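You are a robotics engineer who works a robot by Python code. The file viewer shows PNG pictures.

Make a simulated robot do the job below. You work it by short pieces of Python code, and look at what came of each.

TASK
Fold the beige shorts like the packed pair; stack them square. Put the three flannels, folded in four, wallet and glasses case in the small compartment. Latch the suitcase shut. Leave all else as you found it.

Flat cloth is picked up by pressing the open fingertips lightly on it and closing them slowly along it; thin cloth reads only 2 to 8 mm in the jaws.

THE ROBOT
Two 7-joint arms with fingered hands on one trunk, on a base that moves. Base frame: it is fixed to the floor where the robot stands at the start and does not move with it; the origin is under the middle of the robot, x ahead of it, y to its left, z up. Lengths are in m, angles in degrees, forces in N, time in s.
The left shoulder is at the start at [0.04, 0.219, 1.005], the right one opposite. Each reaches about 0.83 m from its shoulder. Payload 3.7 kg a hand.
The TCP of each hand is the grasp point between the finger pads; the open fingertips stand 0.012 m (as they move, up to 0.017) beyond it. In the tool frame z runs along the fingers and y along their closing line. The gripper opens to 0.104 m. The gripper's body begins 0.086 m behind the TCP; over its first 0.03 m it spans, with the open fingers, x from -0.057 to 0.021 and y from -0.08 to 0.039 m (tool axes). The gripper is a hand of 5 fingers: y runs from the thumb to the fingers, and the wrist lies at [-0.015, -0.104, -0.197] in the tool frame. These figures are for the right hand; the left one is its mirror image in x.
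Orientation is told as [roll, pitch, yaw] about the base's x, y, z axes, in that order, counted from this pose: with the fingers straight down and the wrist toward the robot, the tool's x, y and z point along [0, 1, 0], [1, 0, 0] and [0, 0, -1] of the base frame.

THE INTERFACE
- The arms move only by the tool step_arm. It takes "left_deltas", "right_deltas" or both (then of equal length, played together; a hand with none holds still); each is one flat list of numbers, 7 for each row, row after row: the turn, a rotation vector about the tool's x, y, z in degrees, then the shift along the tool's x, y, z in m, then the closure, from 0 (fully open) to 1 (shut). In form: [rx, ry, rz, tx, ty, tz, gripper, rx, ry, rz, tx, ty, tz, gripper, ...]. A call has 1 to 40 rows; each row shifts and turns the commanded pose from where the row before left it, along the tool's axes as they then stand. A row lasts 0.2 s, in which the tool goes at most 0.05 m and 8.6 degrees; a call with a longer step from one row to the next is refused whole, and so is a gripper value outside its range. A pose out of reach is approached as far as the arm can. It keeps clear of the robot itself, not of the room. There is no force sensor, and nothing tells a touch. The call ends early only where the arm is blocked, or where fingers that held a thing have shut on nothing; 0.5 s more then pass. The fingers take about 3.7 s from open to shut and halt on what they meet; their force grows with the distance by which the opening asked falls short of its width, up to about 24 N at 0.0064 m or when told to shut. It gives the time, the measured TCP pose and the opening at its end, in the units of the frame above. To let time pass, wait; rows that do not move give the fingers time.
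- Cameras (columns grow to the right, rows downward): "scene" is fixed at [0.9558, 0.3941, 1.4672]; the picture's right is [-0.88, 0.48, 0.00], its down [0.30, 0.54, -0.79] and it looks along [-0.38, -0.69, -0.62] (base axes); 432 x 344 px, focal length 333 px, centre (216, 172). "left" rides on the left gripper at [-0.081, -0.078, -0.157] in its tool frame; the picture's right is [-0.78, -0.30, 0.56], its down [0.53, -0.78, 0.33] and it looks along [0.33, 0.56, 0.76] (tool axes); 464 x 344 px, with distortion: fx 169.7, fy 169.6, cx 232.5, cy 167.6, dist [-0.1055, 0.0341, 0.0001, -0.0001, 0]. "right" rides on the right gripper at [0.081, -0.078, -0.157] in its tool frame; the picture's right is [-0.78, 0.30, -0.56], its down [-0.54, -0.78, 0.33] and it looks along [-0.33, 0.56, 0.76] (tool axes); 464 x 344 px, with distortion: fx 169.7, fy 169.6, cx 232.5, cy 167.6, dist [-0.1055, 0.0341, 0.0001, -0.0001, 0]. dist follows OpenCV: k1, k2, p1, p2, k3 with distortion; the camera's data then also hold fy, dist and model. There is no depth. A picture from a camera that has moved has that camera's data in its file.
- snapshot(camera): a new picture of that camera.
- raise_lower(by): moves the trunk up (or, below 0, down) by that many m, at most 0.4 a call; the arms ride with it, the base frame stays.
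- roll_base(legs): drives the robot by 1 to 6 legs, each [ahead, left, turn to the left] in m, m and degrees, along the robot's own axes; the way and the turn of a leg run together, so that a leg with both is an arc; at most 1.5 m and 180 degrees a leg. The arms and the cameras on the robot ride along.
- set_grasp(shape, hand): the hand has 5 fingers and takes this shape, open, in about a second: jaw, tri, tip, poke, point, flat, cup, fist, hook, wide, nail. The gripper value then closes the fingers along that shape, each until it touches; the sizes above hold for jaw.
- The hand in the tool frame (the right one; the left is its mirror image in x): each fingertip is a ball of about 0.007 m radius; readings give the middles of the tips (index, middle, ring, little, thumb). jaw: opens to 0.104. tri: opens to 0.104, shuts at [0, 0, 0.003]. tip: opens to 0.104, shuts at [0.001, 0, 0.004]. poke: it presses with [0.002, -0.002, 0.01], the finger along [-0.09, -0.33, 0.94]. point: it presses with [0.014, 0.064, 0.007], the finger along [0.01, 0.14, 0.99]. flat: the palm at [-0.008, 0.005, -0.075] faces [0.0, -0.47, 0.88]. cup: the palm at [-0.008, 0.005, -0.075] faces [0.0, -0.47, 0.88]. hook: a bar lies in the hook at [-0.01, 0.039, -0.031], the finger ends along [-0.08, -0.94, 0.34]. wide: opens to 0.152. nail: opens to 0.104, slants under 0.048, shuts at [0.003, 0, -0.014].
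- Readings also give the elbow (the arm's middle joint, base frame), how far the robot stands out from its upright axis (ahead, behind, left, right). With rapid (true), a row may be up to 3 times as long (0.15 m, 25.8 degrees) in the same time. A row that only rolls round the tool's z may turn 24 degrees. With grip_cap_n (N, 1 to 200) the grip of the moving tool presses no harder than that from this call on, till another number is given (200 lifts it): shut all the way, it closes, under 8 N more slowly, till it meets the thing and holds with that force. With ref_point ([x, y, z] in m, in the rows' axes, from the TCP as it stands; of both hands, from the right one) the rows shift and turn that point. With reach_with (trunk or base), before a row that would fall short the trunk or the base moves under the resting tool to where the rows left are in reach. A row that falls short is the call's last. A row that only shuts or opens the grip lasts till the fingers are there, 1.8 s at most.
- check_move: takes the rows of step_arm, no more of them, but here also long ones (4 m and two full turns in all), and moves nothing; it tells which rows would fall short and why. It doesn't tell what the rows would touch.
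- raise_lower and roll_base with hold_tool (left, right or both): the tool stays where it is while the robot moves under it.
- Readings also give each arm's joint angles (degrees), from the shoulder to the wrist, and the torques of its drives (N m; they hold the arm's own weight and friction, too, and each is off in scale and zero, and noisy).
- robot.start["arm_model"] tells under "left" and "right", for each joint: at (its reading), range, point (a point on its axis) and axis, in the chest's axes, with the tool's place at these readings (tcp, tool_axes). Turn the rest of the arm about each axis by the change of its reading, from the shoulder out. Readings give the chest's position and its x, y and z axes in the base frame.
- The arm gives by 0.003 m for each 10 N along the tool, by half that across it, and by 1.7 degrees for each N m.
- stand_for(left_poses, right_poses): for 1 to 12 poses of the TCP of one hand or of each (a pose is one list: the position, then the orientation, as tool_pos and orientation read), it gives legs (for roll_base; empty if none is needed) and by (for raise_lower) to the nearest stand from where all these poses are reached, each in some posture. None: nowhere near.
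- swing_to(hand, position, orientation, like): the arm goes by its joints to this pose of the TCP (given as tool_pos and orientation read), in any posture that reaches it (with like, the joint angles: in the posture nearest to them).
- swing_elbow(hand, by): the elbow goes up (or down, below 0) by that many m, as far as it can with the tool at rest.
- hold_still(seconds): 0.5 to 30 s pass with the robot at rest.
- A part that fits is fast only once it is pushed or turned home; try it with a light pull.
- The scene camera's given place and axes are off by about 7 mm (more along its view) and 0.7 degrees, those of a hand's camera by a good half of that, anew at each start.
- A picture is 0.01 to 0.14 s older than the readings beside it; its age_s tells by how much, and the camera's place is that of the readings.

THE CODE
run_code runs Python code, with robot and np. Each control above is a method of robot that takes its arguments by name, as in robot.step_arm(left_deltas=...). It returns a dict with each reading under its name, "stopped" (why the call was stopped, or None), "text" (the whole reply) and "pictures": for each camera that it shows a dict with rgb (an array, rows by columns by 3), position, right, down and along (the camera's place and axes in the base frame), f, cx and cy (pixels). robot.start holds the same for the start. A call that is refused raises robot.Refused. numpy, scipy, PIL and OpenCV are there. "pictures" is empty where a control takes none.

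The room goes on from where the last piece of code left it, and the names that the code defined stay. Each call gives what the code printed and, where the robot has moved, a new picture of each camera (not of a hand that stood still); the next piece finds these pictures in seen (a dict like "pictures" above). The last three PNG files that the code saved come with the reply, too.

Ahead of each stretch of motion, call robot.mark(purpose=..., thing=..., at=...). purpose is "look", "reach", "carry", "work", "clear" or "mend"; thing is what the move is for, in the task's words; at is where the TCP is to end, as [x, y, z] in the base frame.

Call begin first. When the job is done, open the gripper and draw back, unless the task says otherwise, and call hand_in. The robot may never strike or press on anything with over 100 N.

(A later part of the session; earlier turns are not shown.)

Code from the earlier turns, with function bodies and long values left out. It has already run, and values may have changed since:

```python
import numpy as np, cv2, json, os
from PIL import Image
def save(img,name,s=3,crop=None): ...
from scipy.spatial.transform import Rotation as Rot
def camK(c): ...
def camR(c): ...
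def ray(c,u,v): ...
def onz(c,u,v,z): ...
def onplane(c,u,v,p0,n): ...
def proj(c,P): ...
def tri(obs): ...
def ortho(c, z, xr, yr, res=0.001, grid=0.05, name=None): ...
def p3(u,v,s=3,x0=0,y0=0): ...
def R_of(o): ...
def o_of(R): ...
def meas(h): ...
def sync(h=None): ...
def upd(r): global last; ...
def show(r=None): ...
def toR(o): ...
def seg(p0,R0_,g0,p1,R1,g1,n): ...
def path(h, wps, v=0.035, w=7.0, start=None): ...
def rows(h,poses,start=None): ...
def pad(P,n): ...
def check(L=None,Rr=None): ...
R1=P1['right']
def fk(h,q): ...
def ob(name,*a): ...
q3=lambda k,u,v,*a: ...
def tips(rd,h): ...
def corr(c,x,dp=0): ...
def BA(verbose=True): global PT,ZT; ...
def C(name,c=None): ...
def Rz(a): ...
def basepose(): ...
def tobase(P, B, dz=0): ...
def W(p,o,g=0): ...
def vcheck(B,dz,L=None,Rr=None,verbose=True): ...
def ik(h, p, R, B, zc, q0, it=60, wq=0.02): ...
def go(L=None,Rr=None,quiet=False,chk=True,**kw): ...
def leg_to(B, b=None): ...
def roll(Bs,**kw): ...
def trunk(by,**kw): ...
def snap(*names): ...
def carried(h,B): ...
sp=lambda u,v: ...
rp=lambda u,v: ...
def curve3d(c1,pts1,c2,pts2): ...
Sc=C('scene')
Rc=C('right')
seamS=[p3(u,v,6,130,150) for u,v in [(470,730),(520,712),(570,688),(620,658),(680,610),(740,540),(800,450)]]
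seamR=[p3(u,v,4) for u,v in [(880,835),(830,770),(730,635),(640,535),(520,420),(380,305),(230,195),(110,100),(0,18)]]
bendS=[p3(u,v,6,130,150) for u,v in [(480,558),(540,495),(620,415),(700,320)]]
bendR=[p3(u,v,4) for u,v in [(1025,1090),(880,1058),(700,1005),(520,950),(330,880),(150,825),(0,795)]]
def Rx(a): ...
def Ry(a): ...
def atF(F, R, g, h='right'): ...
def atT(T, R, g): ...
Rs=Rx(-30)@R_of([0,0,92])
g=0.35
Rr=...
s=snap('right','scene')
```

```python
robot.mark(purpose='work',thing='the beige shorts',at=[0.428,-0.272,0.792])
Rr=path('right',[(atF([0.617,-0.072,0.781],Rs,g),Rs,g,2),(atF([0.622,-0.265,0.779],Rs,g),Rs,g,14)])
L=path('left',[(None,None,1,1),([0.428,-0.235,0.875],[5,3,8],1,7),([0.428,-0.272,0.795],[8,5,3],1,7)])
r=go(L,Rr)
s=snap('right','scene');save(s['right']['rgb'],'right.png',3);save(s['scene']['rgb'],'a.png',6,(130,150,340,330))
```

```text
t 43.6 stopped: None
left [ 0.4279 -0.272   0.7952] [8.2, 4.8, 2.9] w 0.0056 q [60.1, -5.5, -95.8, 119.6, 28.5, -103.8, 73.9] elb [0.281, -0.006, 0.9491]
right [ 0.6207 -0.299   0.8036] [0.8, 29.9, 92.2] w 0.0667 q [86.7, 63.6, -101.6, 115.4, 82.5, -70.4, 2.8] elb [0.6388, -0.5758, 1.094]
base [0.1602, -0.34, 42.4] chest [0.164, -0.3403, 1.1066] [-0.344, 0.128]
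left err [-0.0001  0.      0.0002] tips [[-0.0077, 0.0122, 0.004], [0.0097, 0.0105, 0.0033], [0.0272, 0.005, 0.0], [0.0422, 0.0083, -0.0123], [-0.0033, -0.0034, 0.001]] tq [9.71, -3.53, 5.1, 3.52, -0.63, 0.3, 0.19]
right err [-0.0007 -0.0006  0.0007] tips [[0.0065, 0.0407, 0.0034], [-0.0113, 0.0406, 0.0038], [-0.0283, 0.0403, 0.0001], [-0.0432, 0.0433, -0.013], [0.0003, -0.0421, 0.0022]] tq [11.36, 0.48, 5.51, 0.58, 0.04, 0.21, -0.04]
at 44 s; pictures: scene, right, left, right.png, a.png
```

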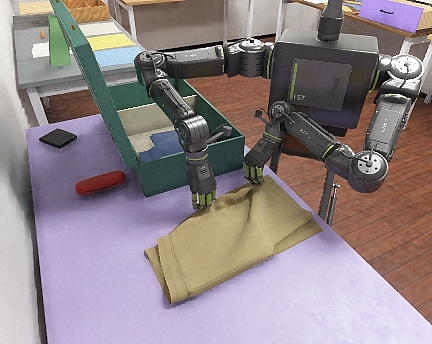

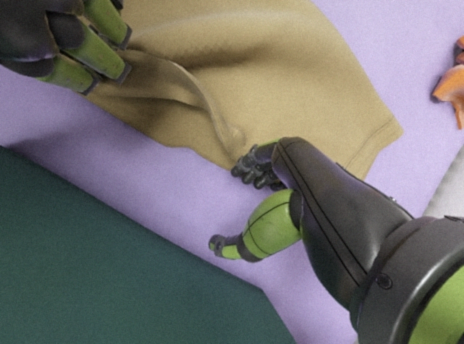

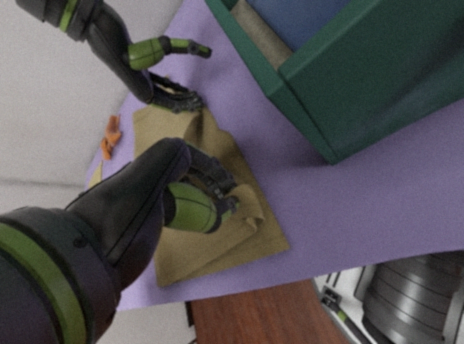

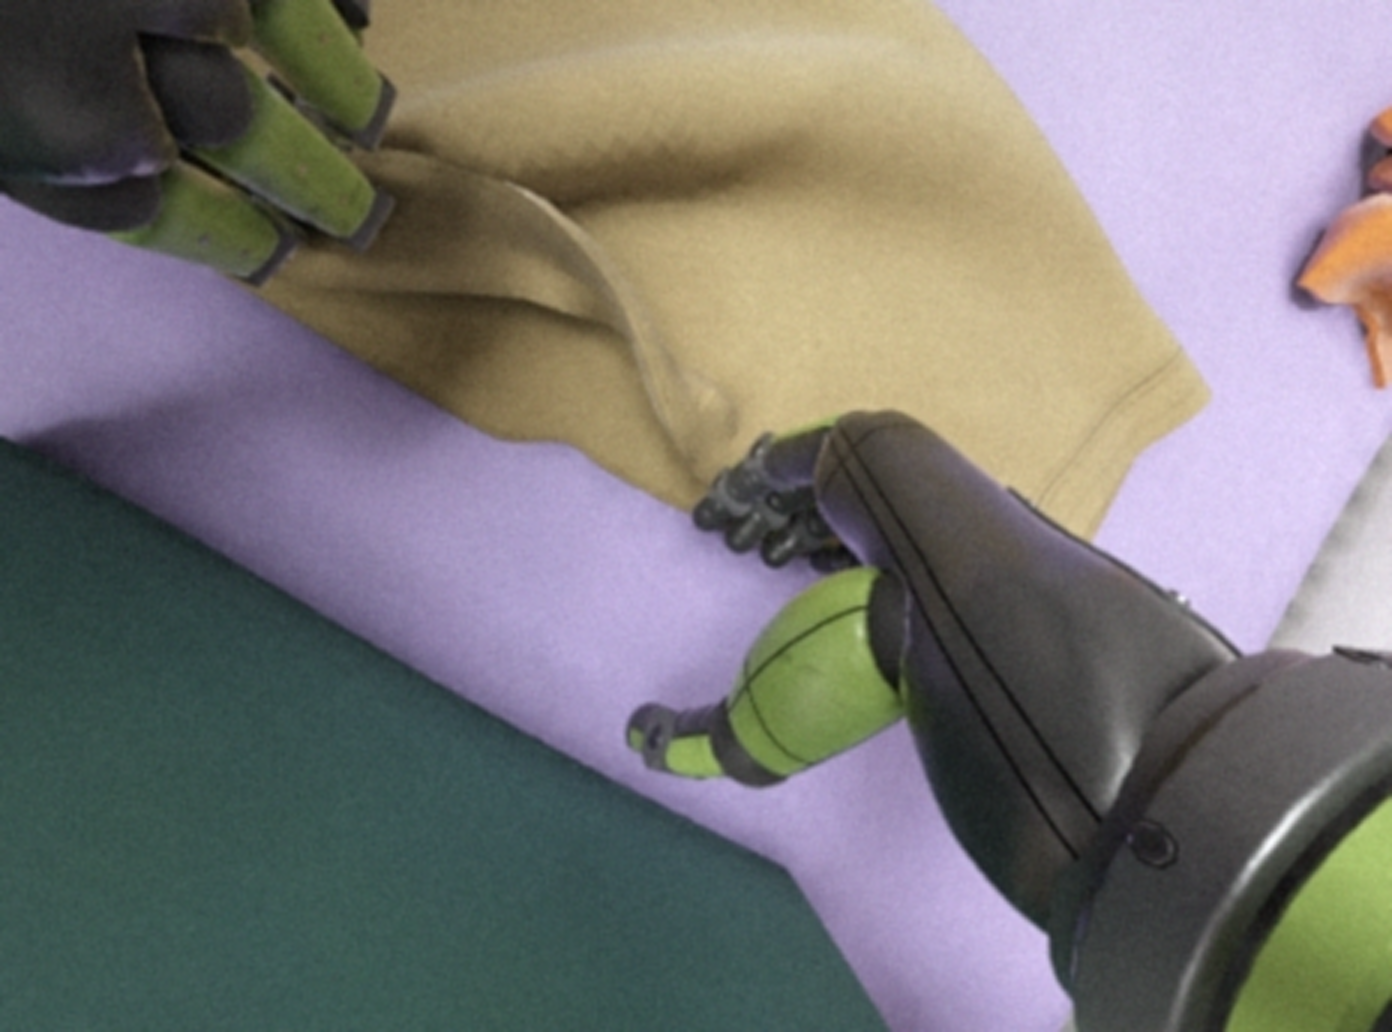

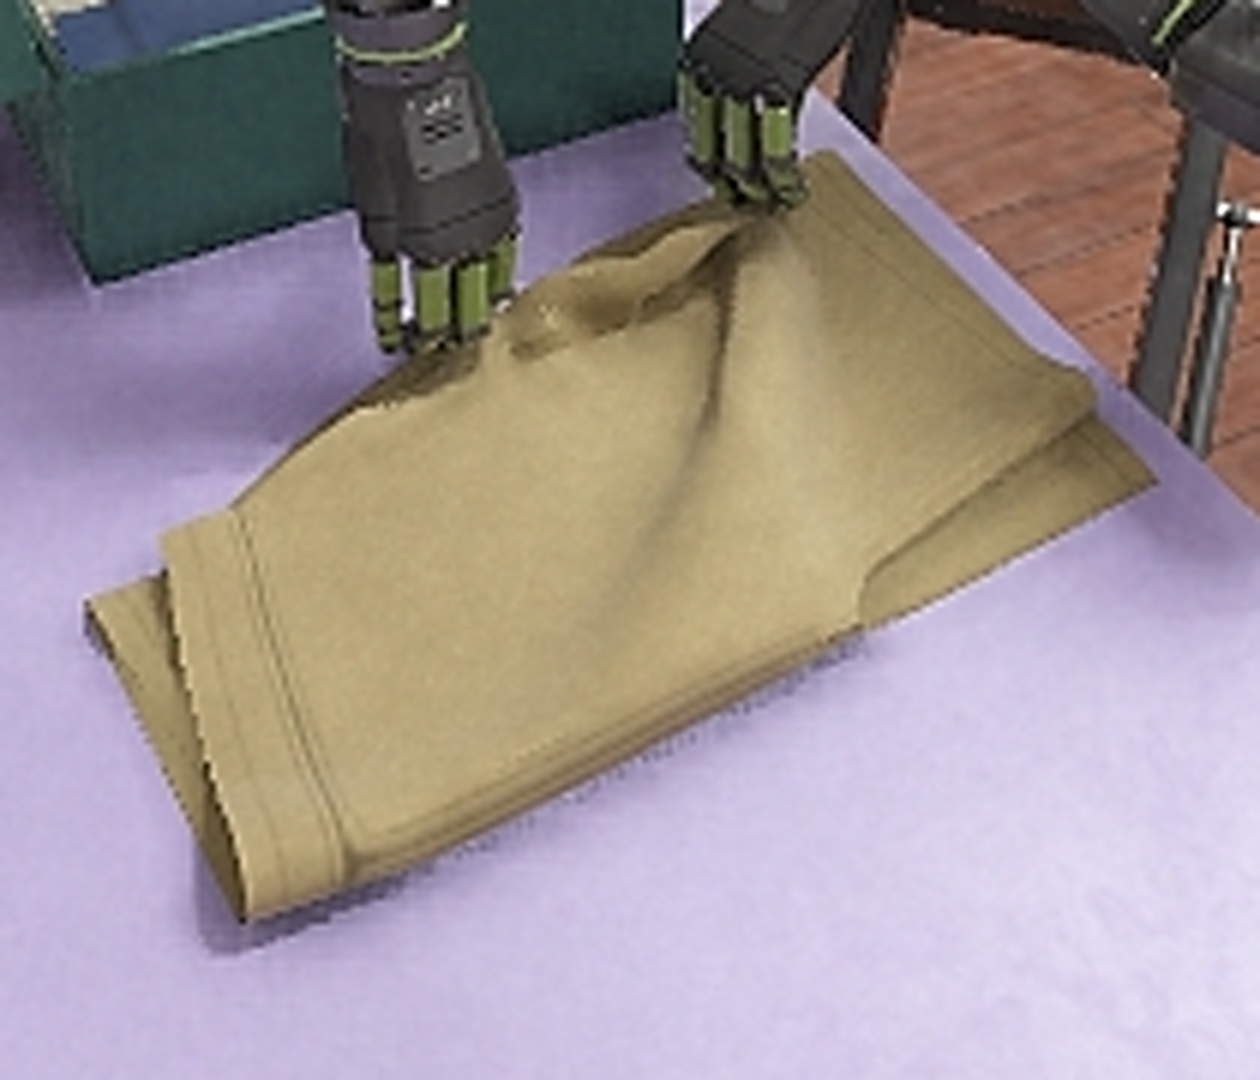

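```python
a=ortho(C('scene'),ZT+0.008,(0.3,0.95),(-0.4,0.1),0.0008);b=ortho(C('left'),ZT+0.008,(0.3,0.95),(-0.4,0.1),0.0008)
Image.fromarray(np.hstack([a,b])).save('o.png');save(seen['left']['rgb'],'left.png',7,(140,130,310,300))
```

```text
at 44 s; pictures: o.png, left.png
```

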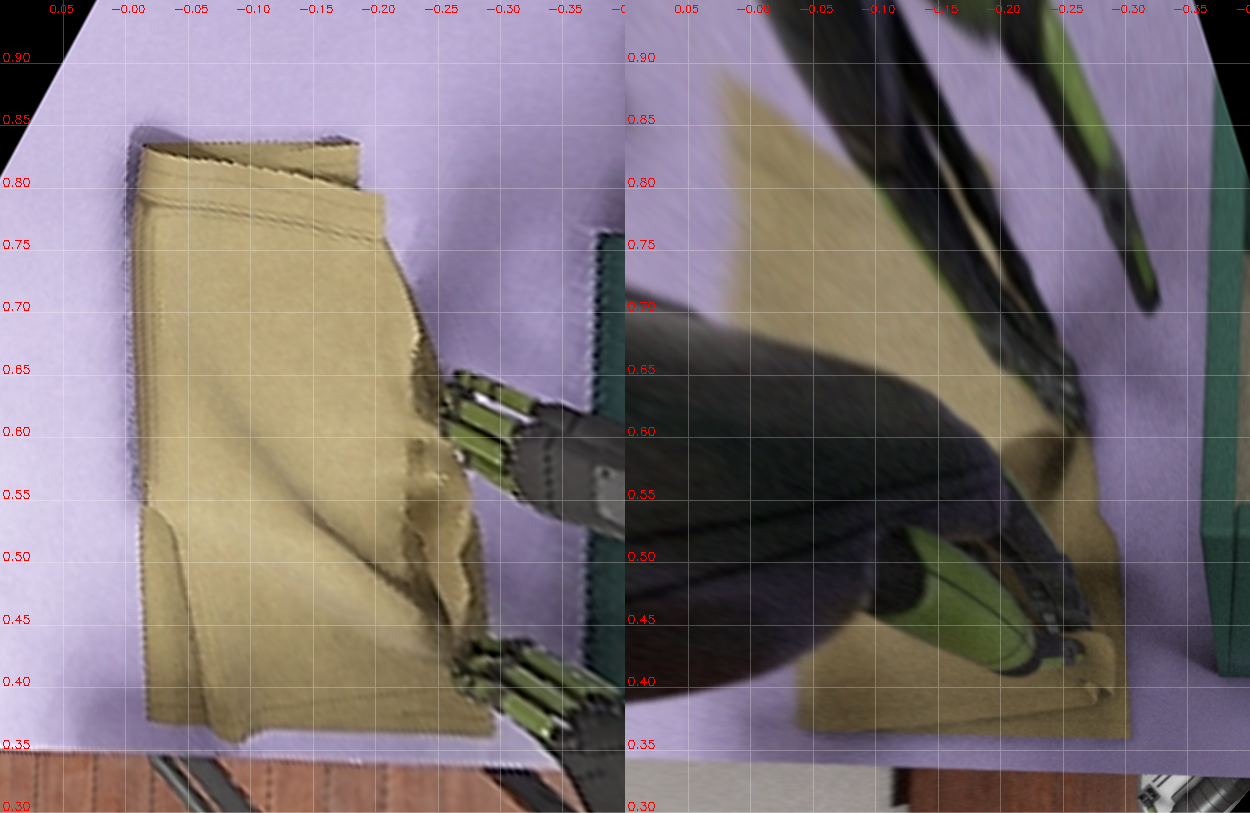

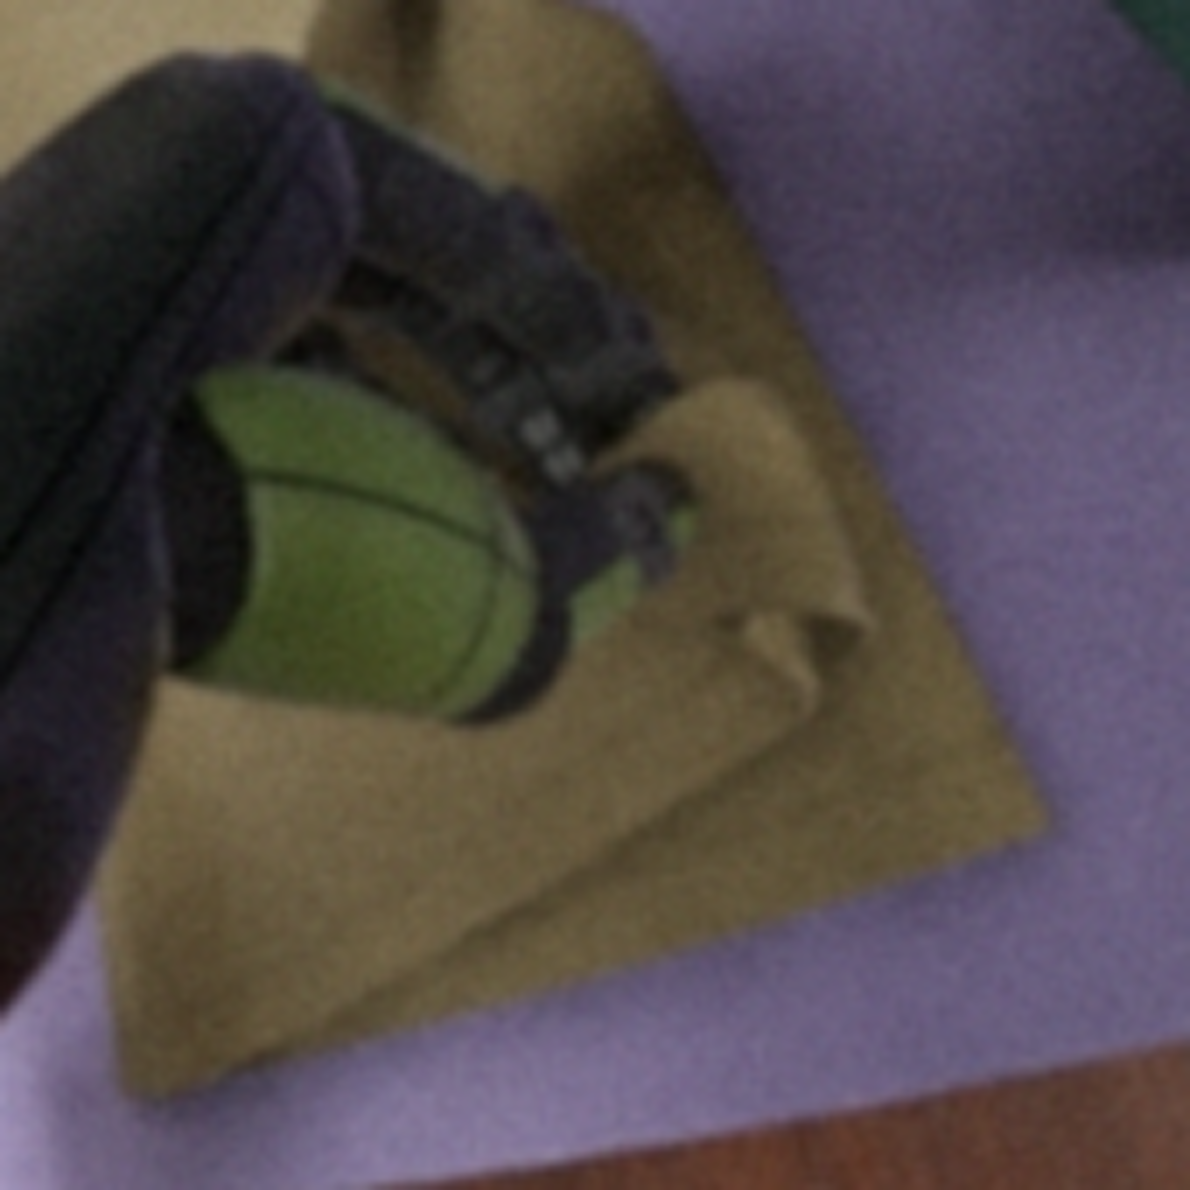

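```python
robot.mark(purpose='mend',thing='the beige shorts',at=[float(x) for x in atF([0.585,-0.085,0.776],Rs,g)])
L=path('left',[([0.424,-0.270,0.792],None,0.6,5),([0.42,-0.262,0.85],[0,0,3],0.6,3),([0.41,-0.12,0.86],[0,0,0],0.8,6)])
Rr=path('right',[(atF([0.622,-0.268,0.83],Rs,g),Rs,g,3),(atF([0.60,-0.20,0.84],Rs,g),Rs,g,3),(atF([0.59,-0.085,0.81],Rs,g),Rs,g,5),(atF([0.59,-0.085,0.7755],Rs,g),Rs,g,4)])
r=go(L,Rr)
def look(z=0.008,xr=(0.3,0.95),yr=(-0.4,0.1),res=0.0008,cams=('scene','left','right'),name='o.png'):
    s=snap(*cams); Image.fromarray(np.hstack([ortho(C(k,s[k]),ZT+z,xr,yr,res) for k in cams])).save(name); return s
s=look();save(s['scene']['rgb'],'a.png',6,(130,150,340,330))
```

```text
t 47.0 stopped: None
left [ 0.4097 -0.1203  0.861 ] [0.0, 0.1, -0.1] w 0.0201 q [62.8, 29.7, -75.5, 136.0, 42.3, -86.1, 55.2] elb [0.1419, 0.126, 0.981]
right [ 0.5888 -0.1187  0.8   ] [1.3, 30.1, 92.5] w 0.0667 q [85.6, 30.7, -98.8, 89.8, 86.0, -71.9, 9.9] elb [0.6439, -0.3961, 1.082]
base [0.1602, -0.34, 42.4] chest [0.1634, -0.3385, 1.106] [-0.344, 0.128]
left err [-0.0003 -0.0003  0.001 ] tips [[-0.0059, 0.019, 0.004], [0.0115, 0.0167, 0.0034], [0.026, 0.0181, -0.0001], [0.0431, 0.0203, -0.0119], [0.0002, -0.0177, 0.0034]] tq [11.22, -0.62, 4.75, 1.99, -0.75, 0.4, 0.16]
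right err [-0.0006 -0.0003  0.0006] tips [[0.0065, 0.0407, 0.0034], [-0.0113, 0.0406, 0.0038], [-0.0283, 0.0403, 0.0001], [-0.0432, 0.0433, -0.013], [0.0003, -0.0421, 0.0022]] tq [16.26, 0.74, 5.62, 0.53, -0.14, 0.32, 0.02]
at 47 s; pictures: scene, right, left, o.png, a.png
```

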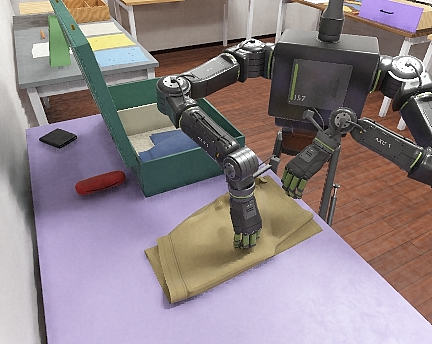

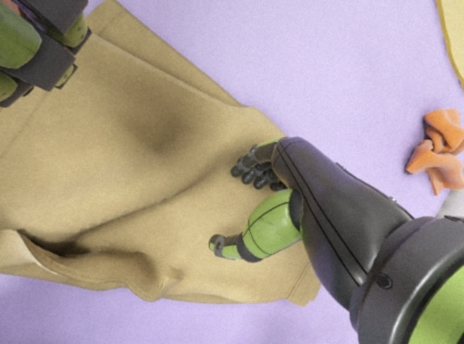

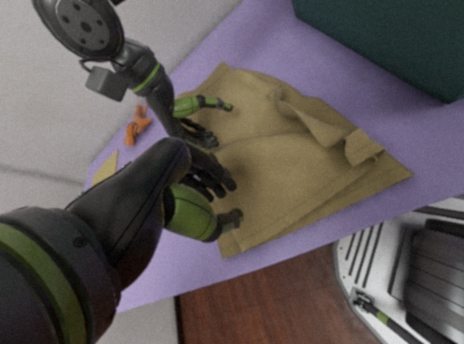

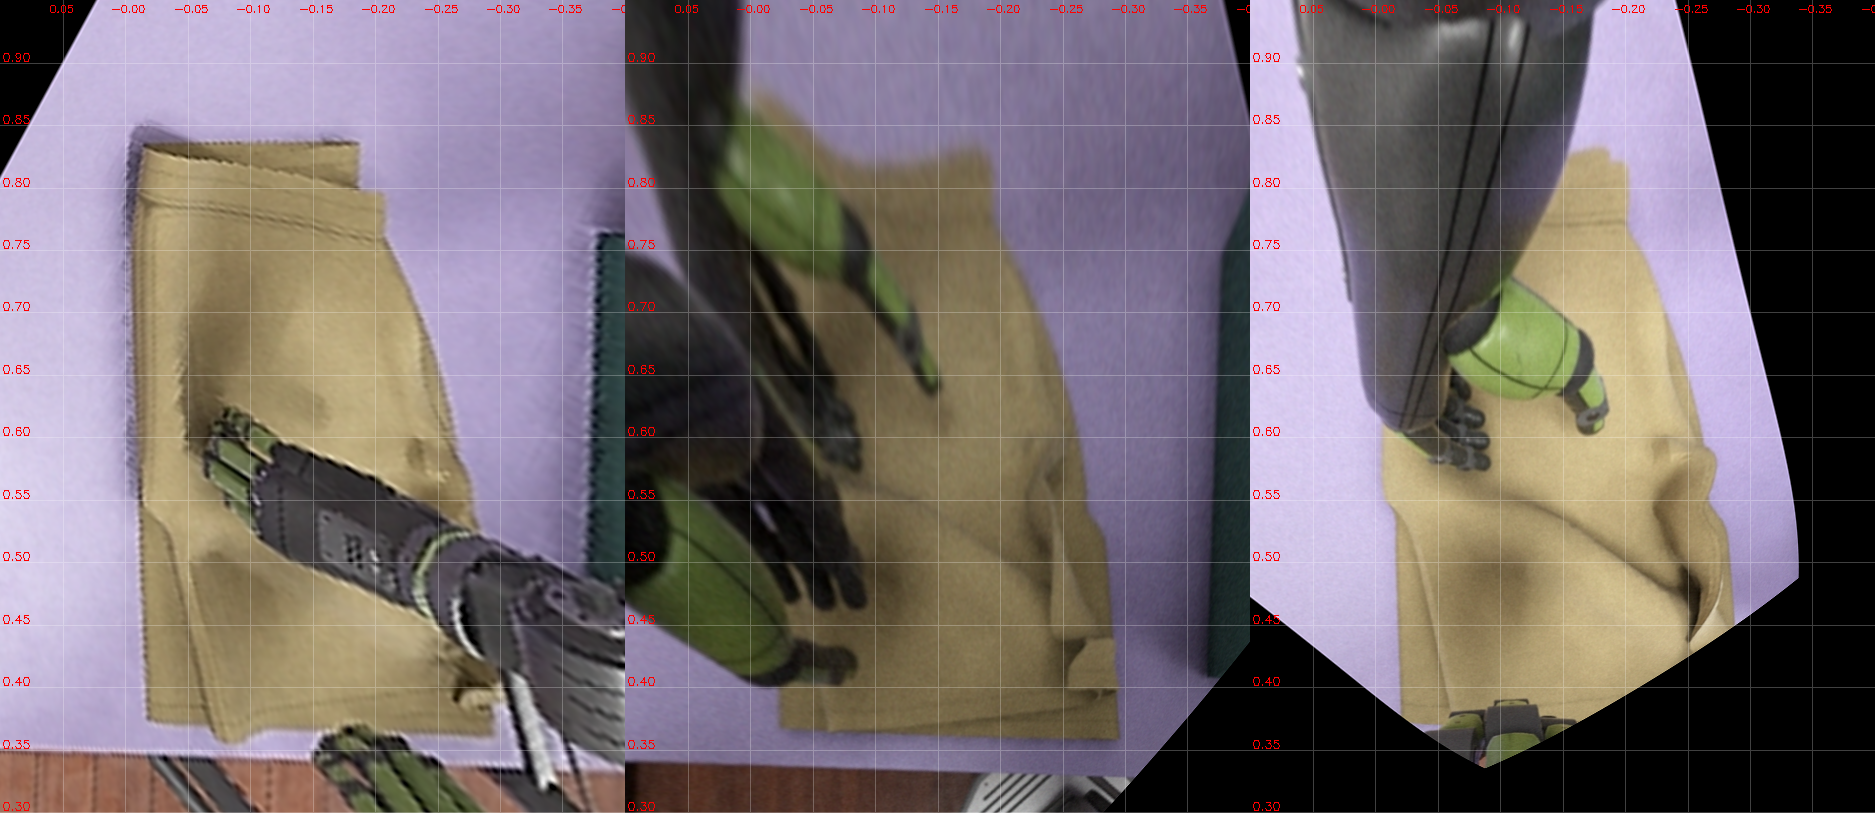

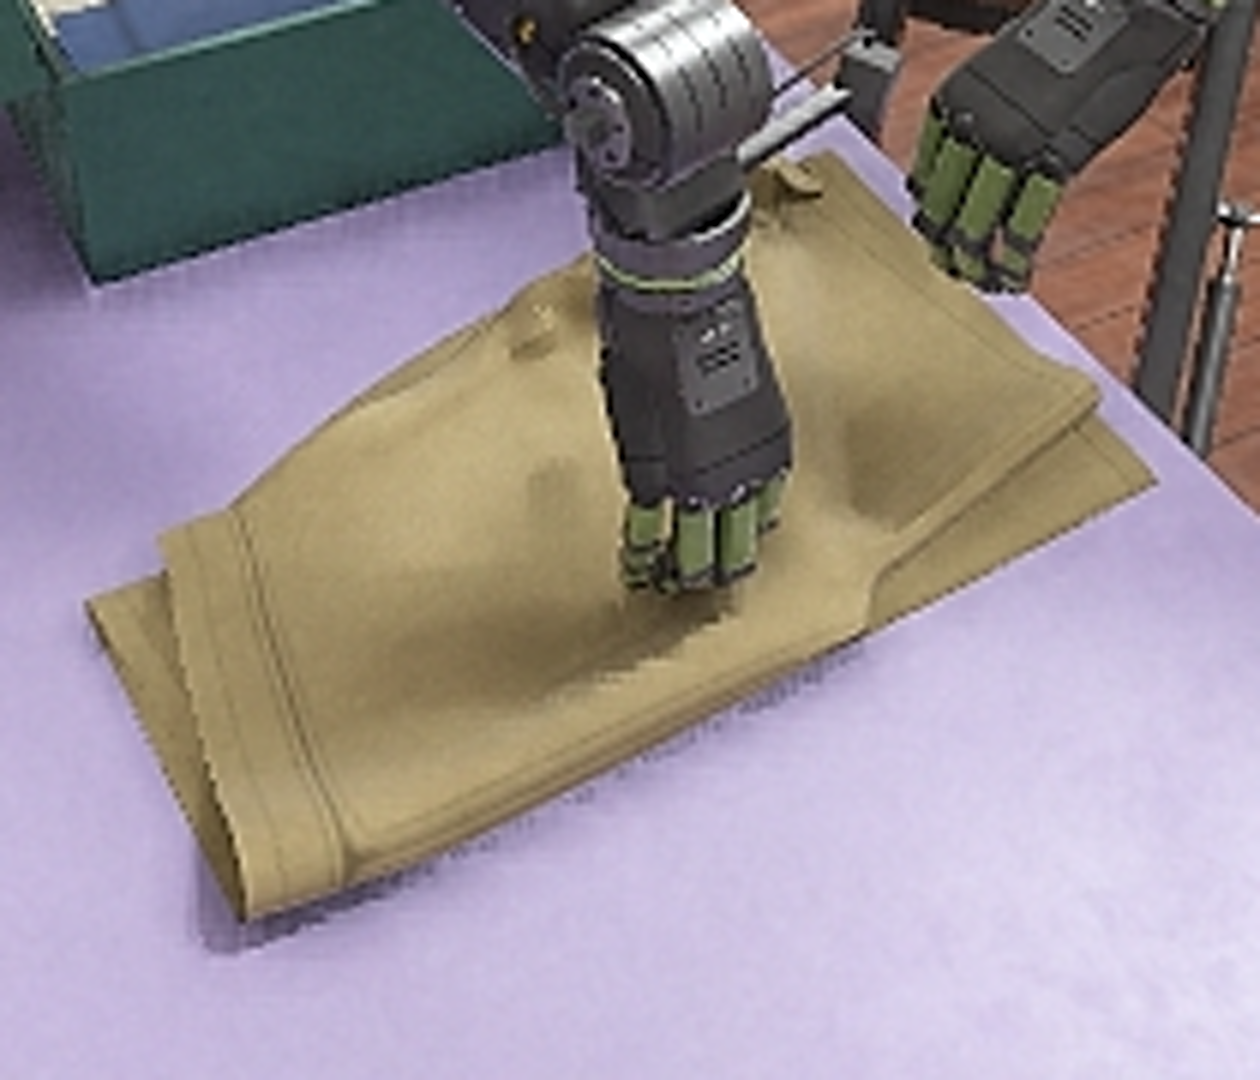

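```python
robot.mark(purpose='mend',thing='the beige shorts',at=[0.402,-0.055,0.779])
L=path('left',[([0.397,-0.10,0.80],None,0.8,3),([0.397,-0.10,0.779],None,0.8,3)])
Rr=path('right',[(atF([0.59,-0.085,0.773],Rs,g),Rs,g,2)])
r=go(L,Rr)
L=path('left',[([0.402,-0.062,0.779],None,0.8,6)])
Rr=path('right',[(atF([0.594,-0.060,0.773],Rs,g),Rs,g,6)])
r=go(L,Rr)
s=look();save(s['scene']['rgb'],'a.png',6,(130,150,340,330))
```

```text
t 48.7 stopped: None
left [ 0.3969 -0.0992  0.7801] [0.1, 0.0, -0.1] w 0.0201 q [53.3, 37.0, -82.6, 132.0, 29.7, -73.4, 51.3] elb [0.087, 0.1239, 0.95]
right [ 0.5883 -0.1184  0.7982] [1.3, 29.9, 92.4] w 0.0663 q [85.3, 30.7, -98.8, 89.7, 85.7, -71.6, 9.9] elb [0.6439, -0.3958, 1.081]
base [0.1602, -0.34, 42.4] chest [0.1629, -0.3386, 1.1063] [-0.344, 0.128]
left err [-0.0001  0.0008  0.0011] tips [[-0.0063, 0.0171, 0.0043], [0.0115, 0.0167, 0.0034], [0.026, 0.0181, -0.0001], [0.0431, 0.0203, -0.0119], [0.0002, -0.0177, 0.0034]] tq [9.34, 1.06, 4.18, 3.02, -0.47, 0.38, 0.12]
right err [-0.0011 -0.      0.0013] tips [[0.0064, 0.0411, 0.0039], [-0.0103, 0.0409, 0.0043], [-0.0283, 0.0403, 0.0001], [-0.0432, 0.0433, -0.013], [0.0003, -0.0421, 0.0022]] tq [15.38, -0.56, 5.12, 0.25, -0.05, 0.26, 0.0]
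t 50.4 stopped: None
left [ 0.4018 -0.062   0.781 ] [0.1, -0.1, -0.1] w 0.0224 q [54.9, 41.9, -80.7, 129.0, 34.7, -67.3, 46.0] elb [0.0668, 0.1339, 0.9658]
right [ 0.5922 -0.094   0.7981] [1.3, 30.1, 92.4] w 0.0663 q [84.8, 26.3, -97.9, 83.0, 86.8, -72.2, 7.5] elb [0.637, -0.373, 1.0779]
base [0.1602, -0.34, 42.4] chest [0.1627, -0.3387, 1.1063] [-0.344, 0.128]
left err [-0.0002  0.      0.002 ] tips [[-0.0063, 0.0171, 0.0043], [0.0115, 0.0167, 0.0034], [0.0283, 0.0174, -0.0007], [0.0431, 0.0203, -0.0119], [0.0008, -0.0187, 0.0024]] tq [9.92, 2.17, 3.99, 2.54, -0.65, 0.24, 0.1]
right err [-0.0012 -0.0006  0.0012] tips [[0.0064, 0.0411, 0.0039], [-0.0111, 0.0398, 0.0035], [-0.0283, 0.0403, 0.0001], [-0.0432, 0.0433, -0.013], [0.0003, -0.0421, 0.0022]] tq [15.99, -0.14, 5.19, 0.51, -0.24, 0.66, 0.03]
at 50 s; pictures: scene, right, left, o.png, a.png
```

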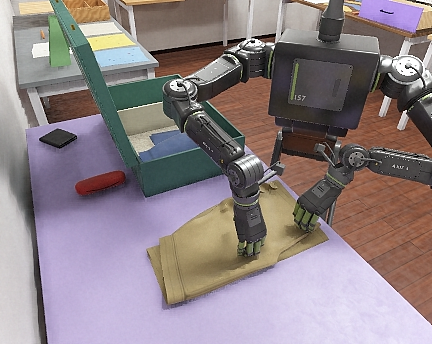

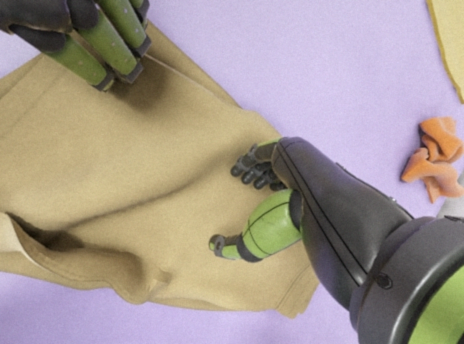

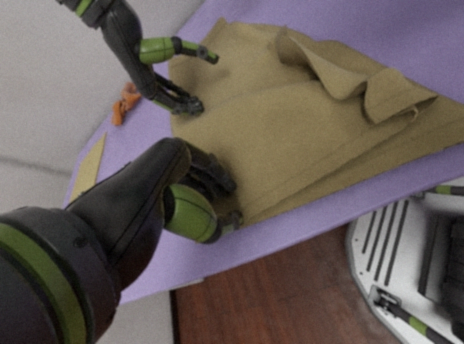

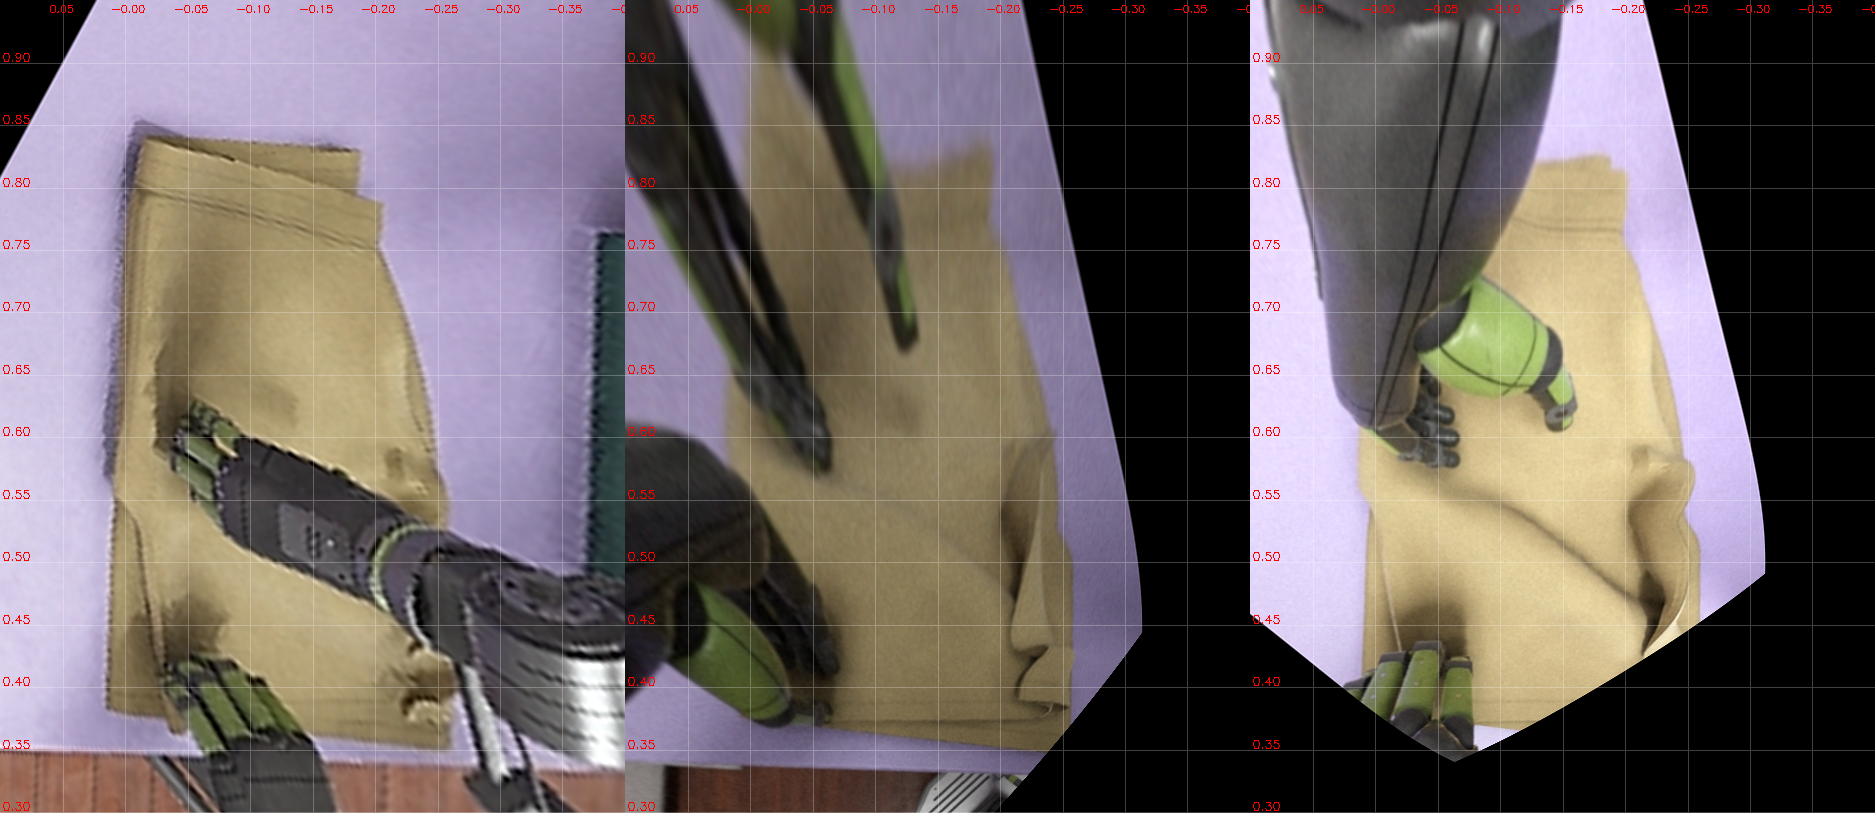

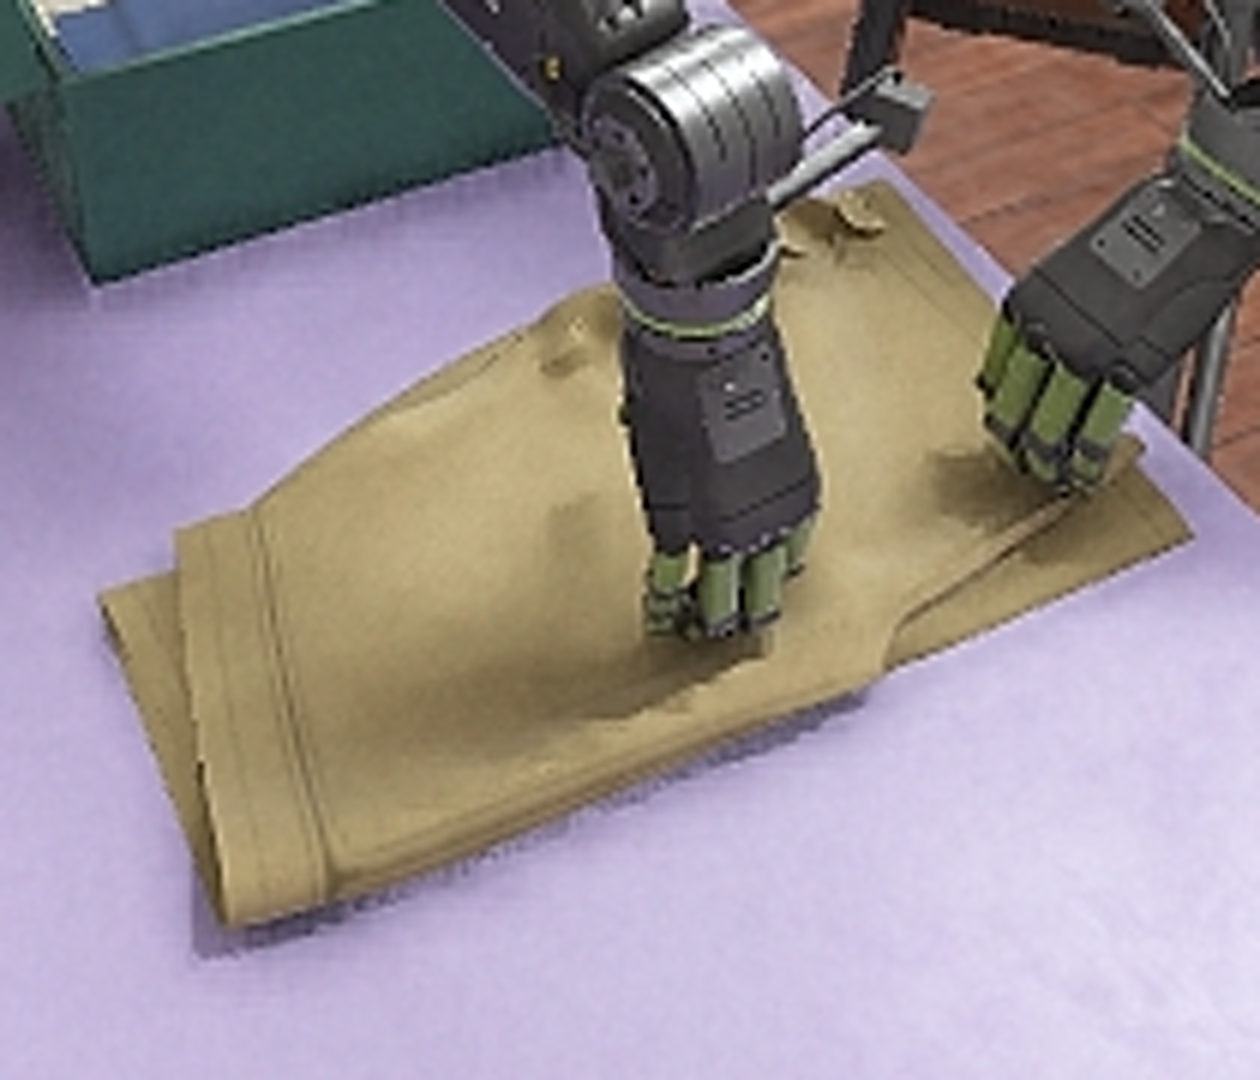

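```python
a=ortho(C('right',R1),0.781,(0.38,0.8),(-0.8,-0.36),0.0005);Image.fromarray(a).save('blue.png')
Rp=R_of([0,0,88]);Rq=Rx(-20)@R_of([0,0,88])
for B in [(0.06,-0.12,0),(0.08,-0.15,5),(0.08,-0.20,10)]:
    vcheck(B,0,[W([0.48,-0.07,0.88],[0,0,-15]),W([0.48,-0.07,0.78],[0,0,-15]),W([0.48,-0.02,0.78],[0,0,-15]),W([0.48,-0.02,0.78],[0,0,-15]),W([0.48,-0.02,0.78],[0,0,-15]),W([0.55,-0.04,0.78],[0,0,-10])],
      [W([0.5,-0.26,0.88],Rp),W([0.49,-0.257,0.777],Rp),W([0.49,-0.257,0.777],Rp),W([0.40,-0.18,0.79],Rq),W([0.40,-0.28,0.79],Rq),W([0.55,-0.23,0.78],[0,0,20])])
```

```text
(0.06, -0.12, 0) 0 every row is in reach
(0.08, -0.15, 5) 0 every row is in reach
(0.08, -0.2, 10) 0 every row is in reach
at 50 s; pictures: scene, blue.png
```

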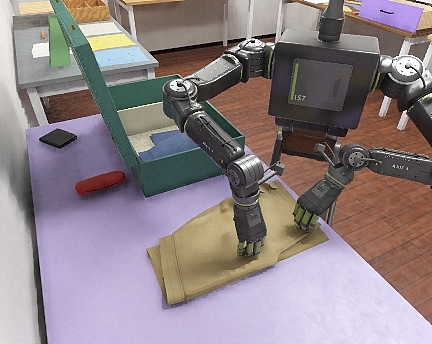

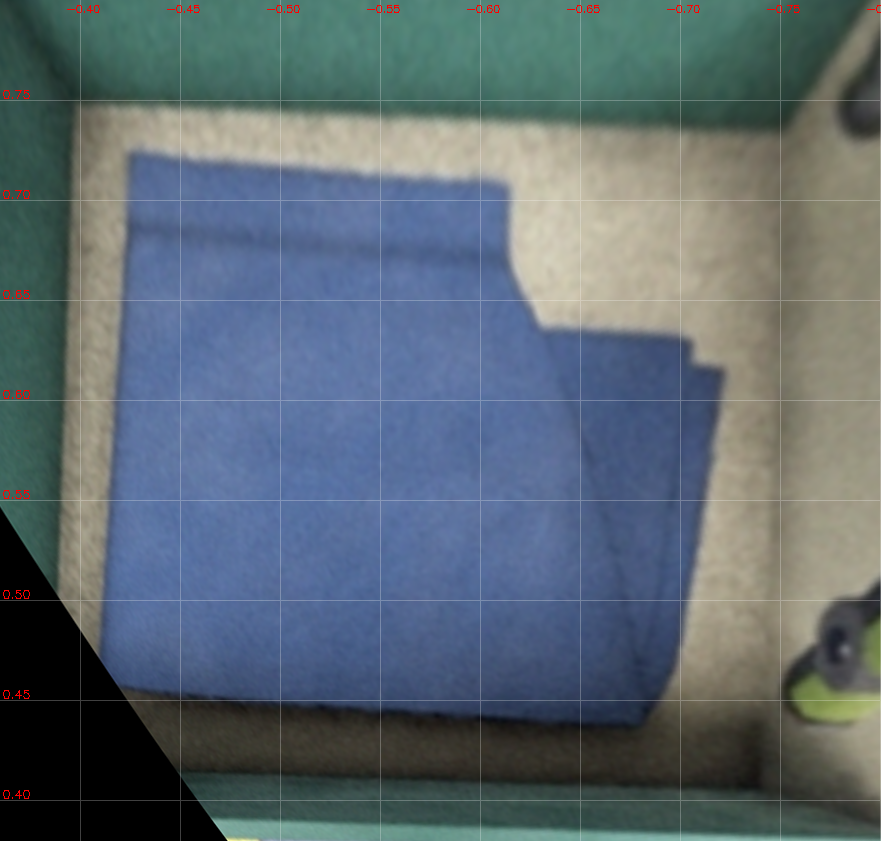

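```python
robot.mark(purpose='mend',thing='the beige shorts',at=[0.56,-0.25,0.87])
L=path('left',[([0.402,-0.062,0.82],None,0.8,2),([0.47,-0.04,0.87],[0,0,-12],0.8,6)])
Rr=path('right',[(atF([0.594,-0.062,0.815],Rs,g),Rs,g,2),([0.58,-0.25,0.87],Rp,0.95,6)])
r=go(L,Rr,quiet=True)
B3=(0.08,-0.17,5)
r=roll(B3,hold_tool='both')
s=look();save(s['right']['rgb'],'right.png',3);save(s['scene']['rgb'],'a.png',6,(130,150,340,330))
```

```text
t 58.4 stopped: None
left [ 0.4666 -0.0334  0.8703] [-0.1, -0.1, -12.0] w 0.0211 q [65.4, 44.6, -72.3, 134.9, 43.1, -87.7, 66.6] elb [0.304, 0.284, 1.0119]
right [ 0.5769 -0.243   0.8704] [0.2, 0.2, 88.3] w 0.0046 q [83.7, 44.6, -87.6, 92.3, 109.6, -59.3, -43.0] elb [0.393, -0.567, 1.0811]
base [0.0778, -0.1674, 4.7] chest [0.0824, -0.1635, 1.1053] [-0.343, 0.128]
at 58 s; pictures: scene, right, left, o.png, right.png, a.png
```

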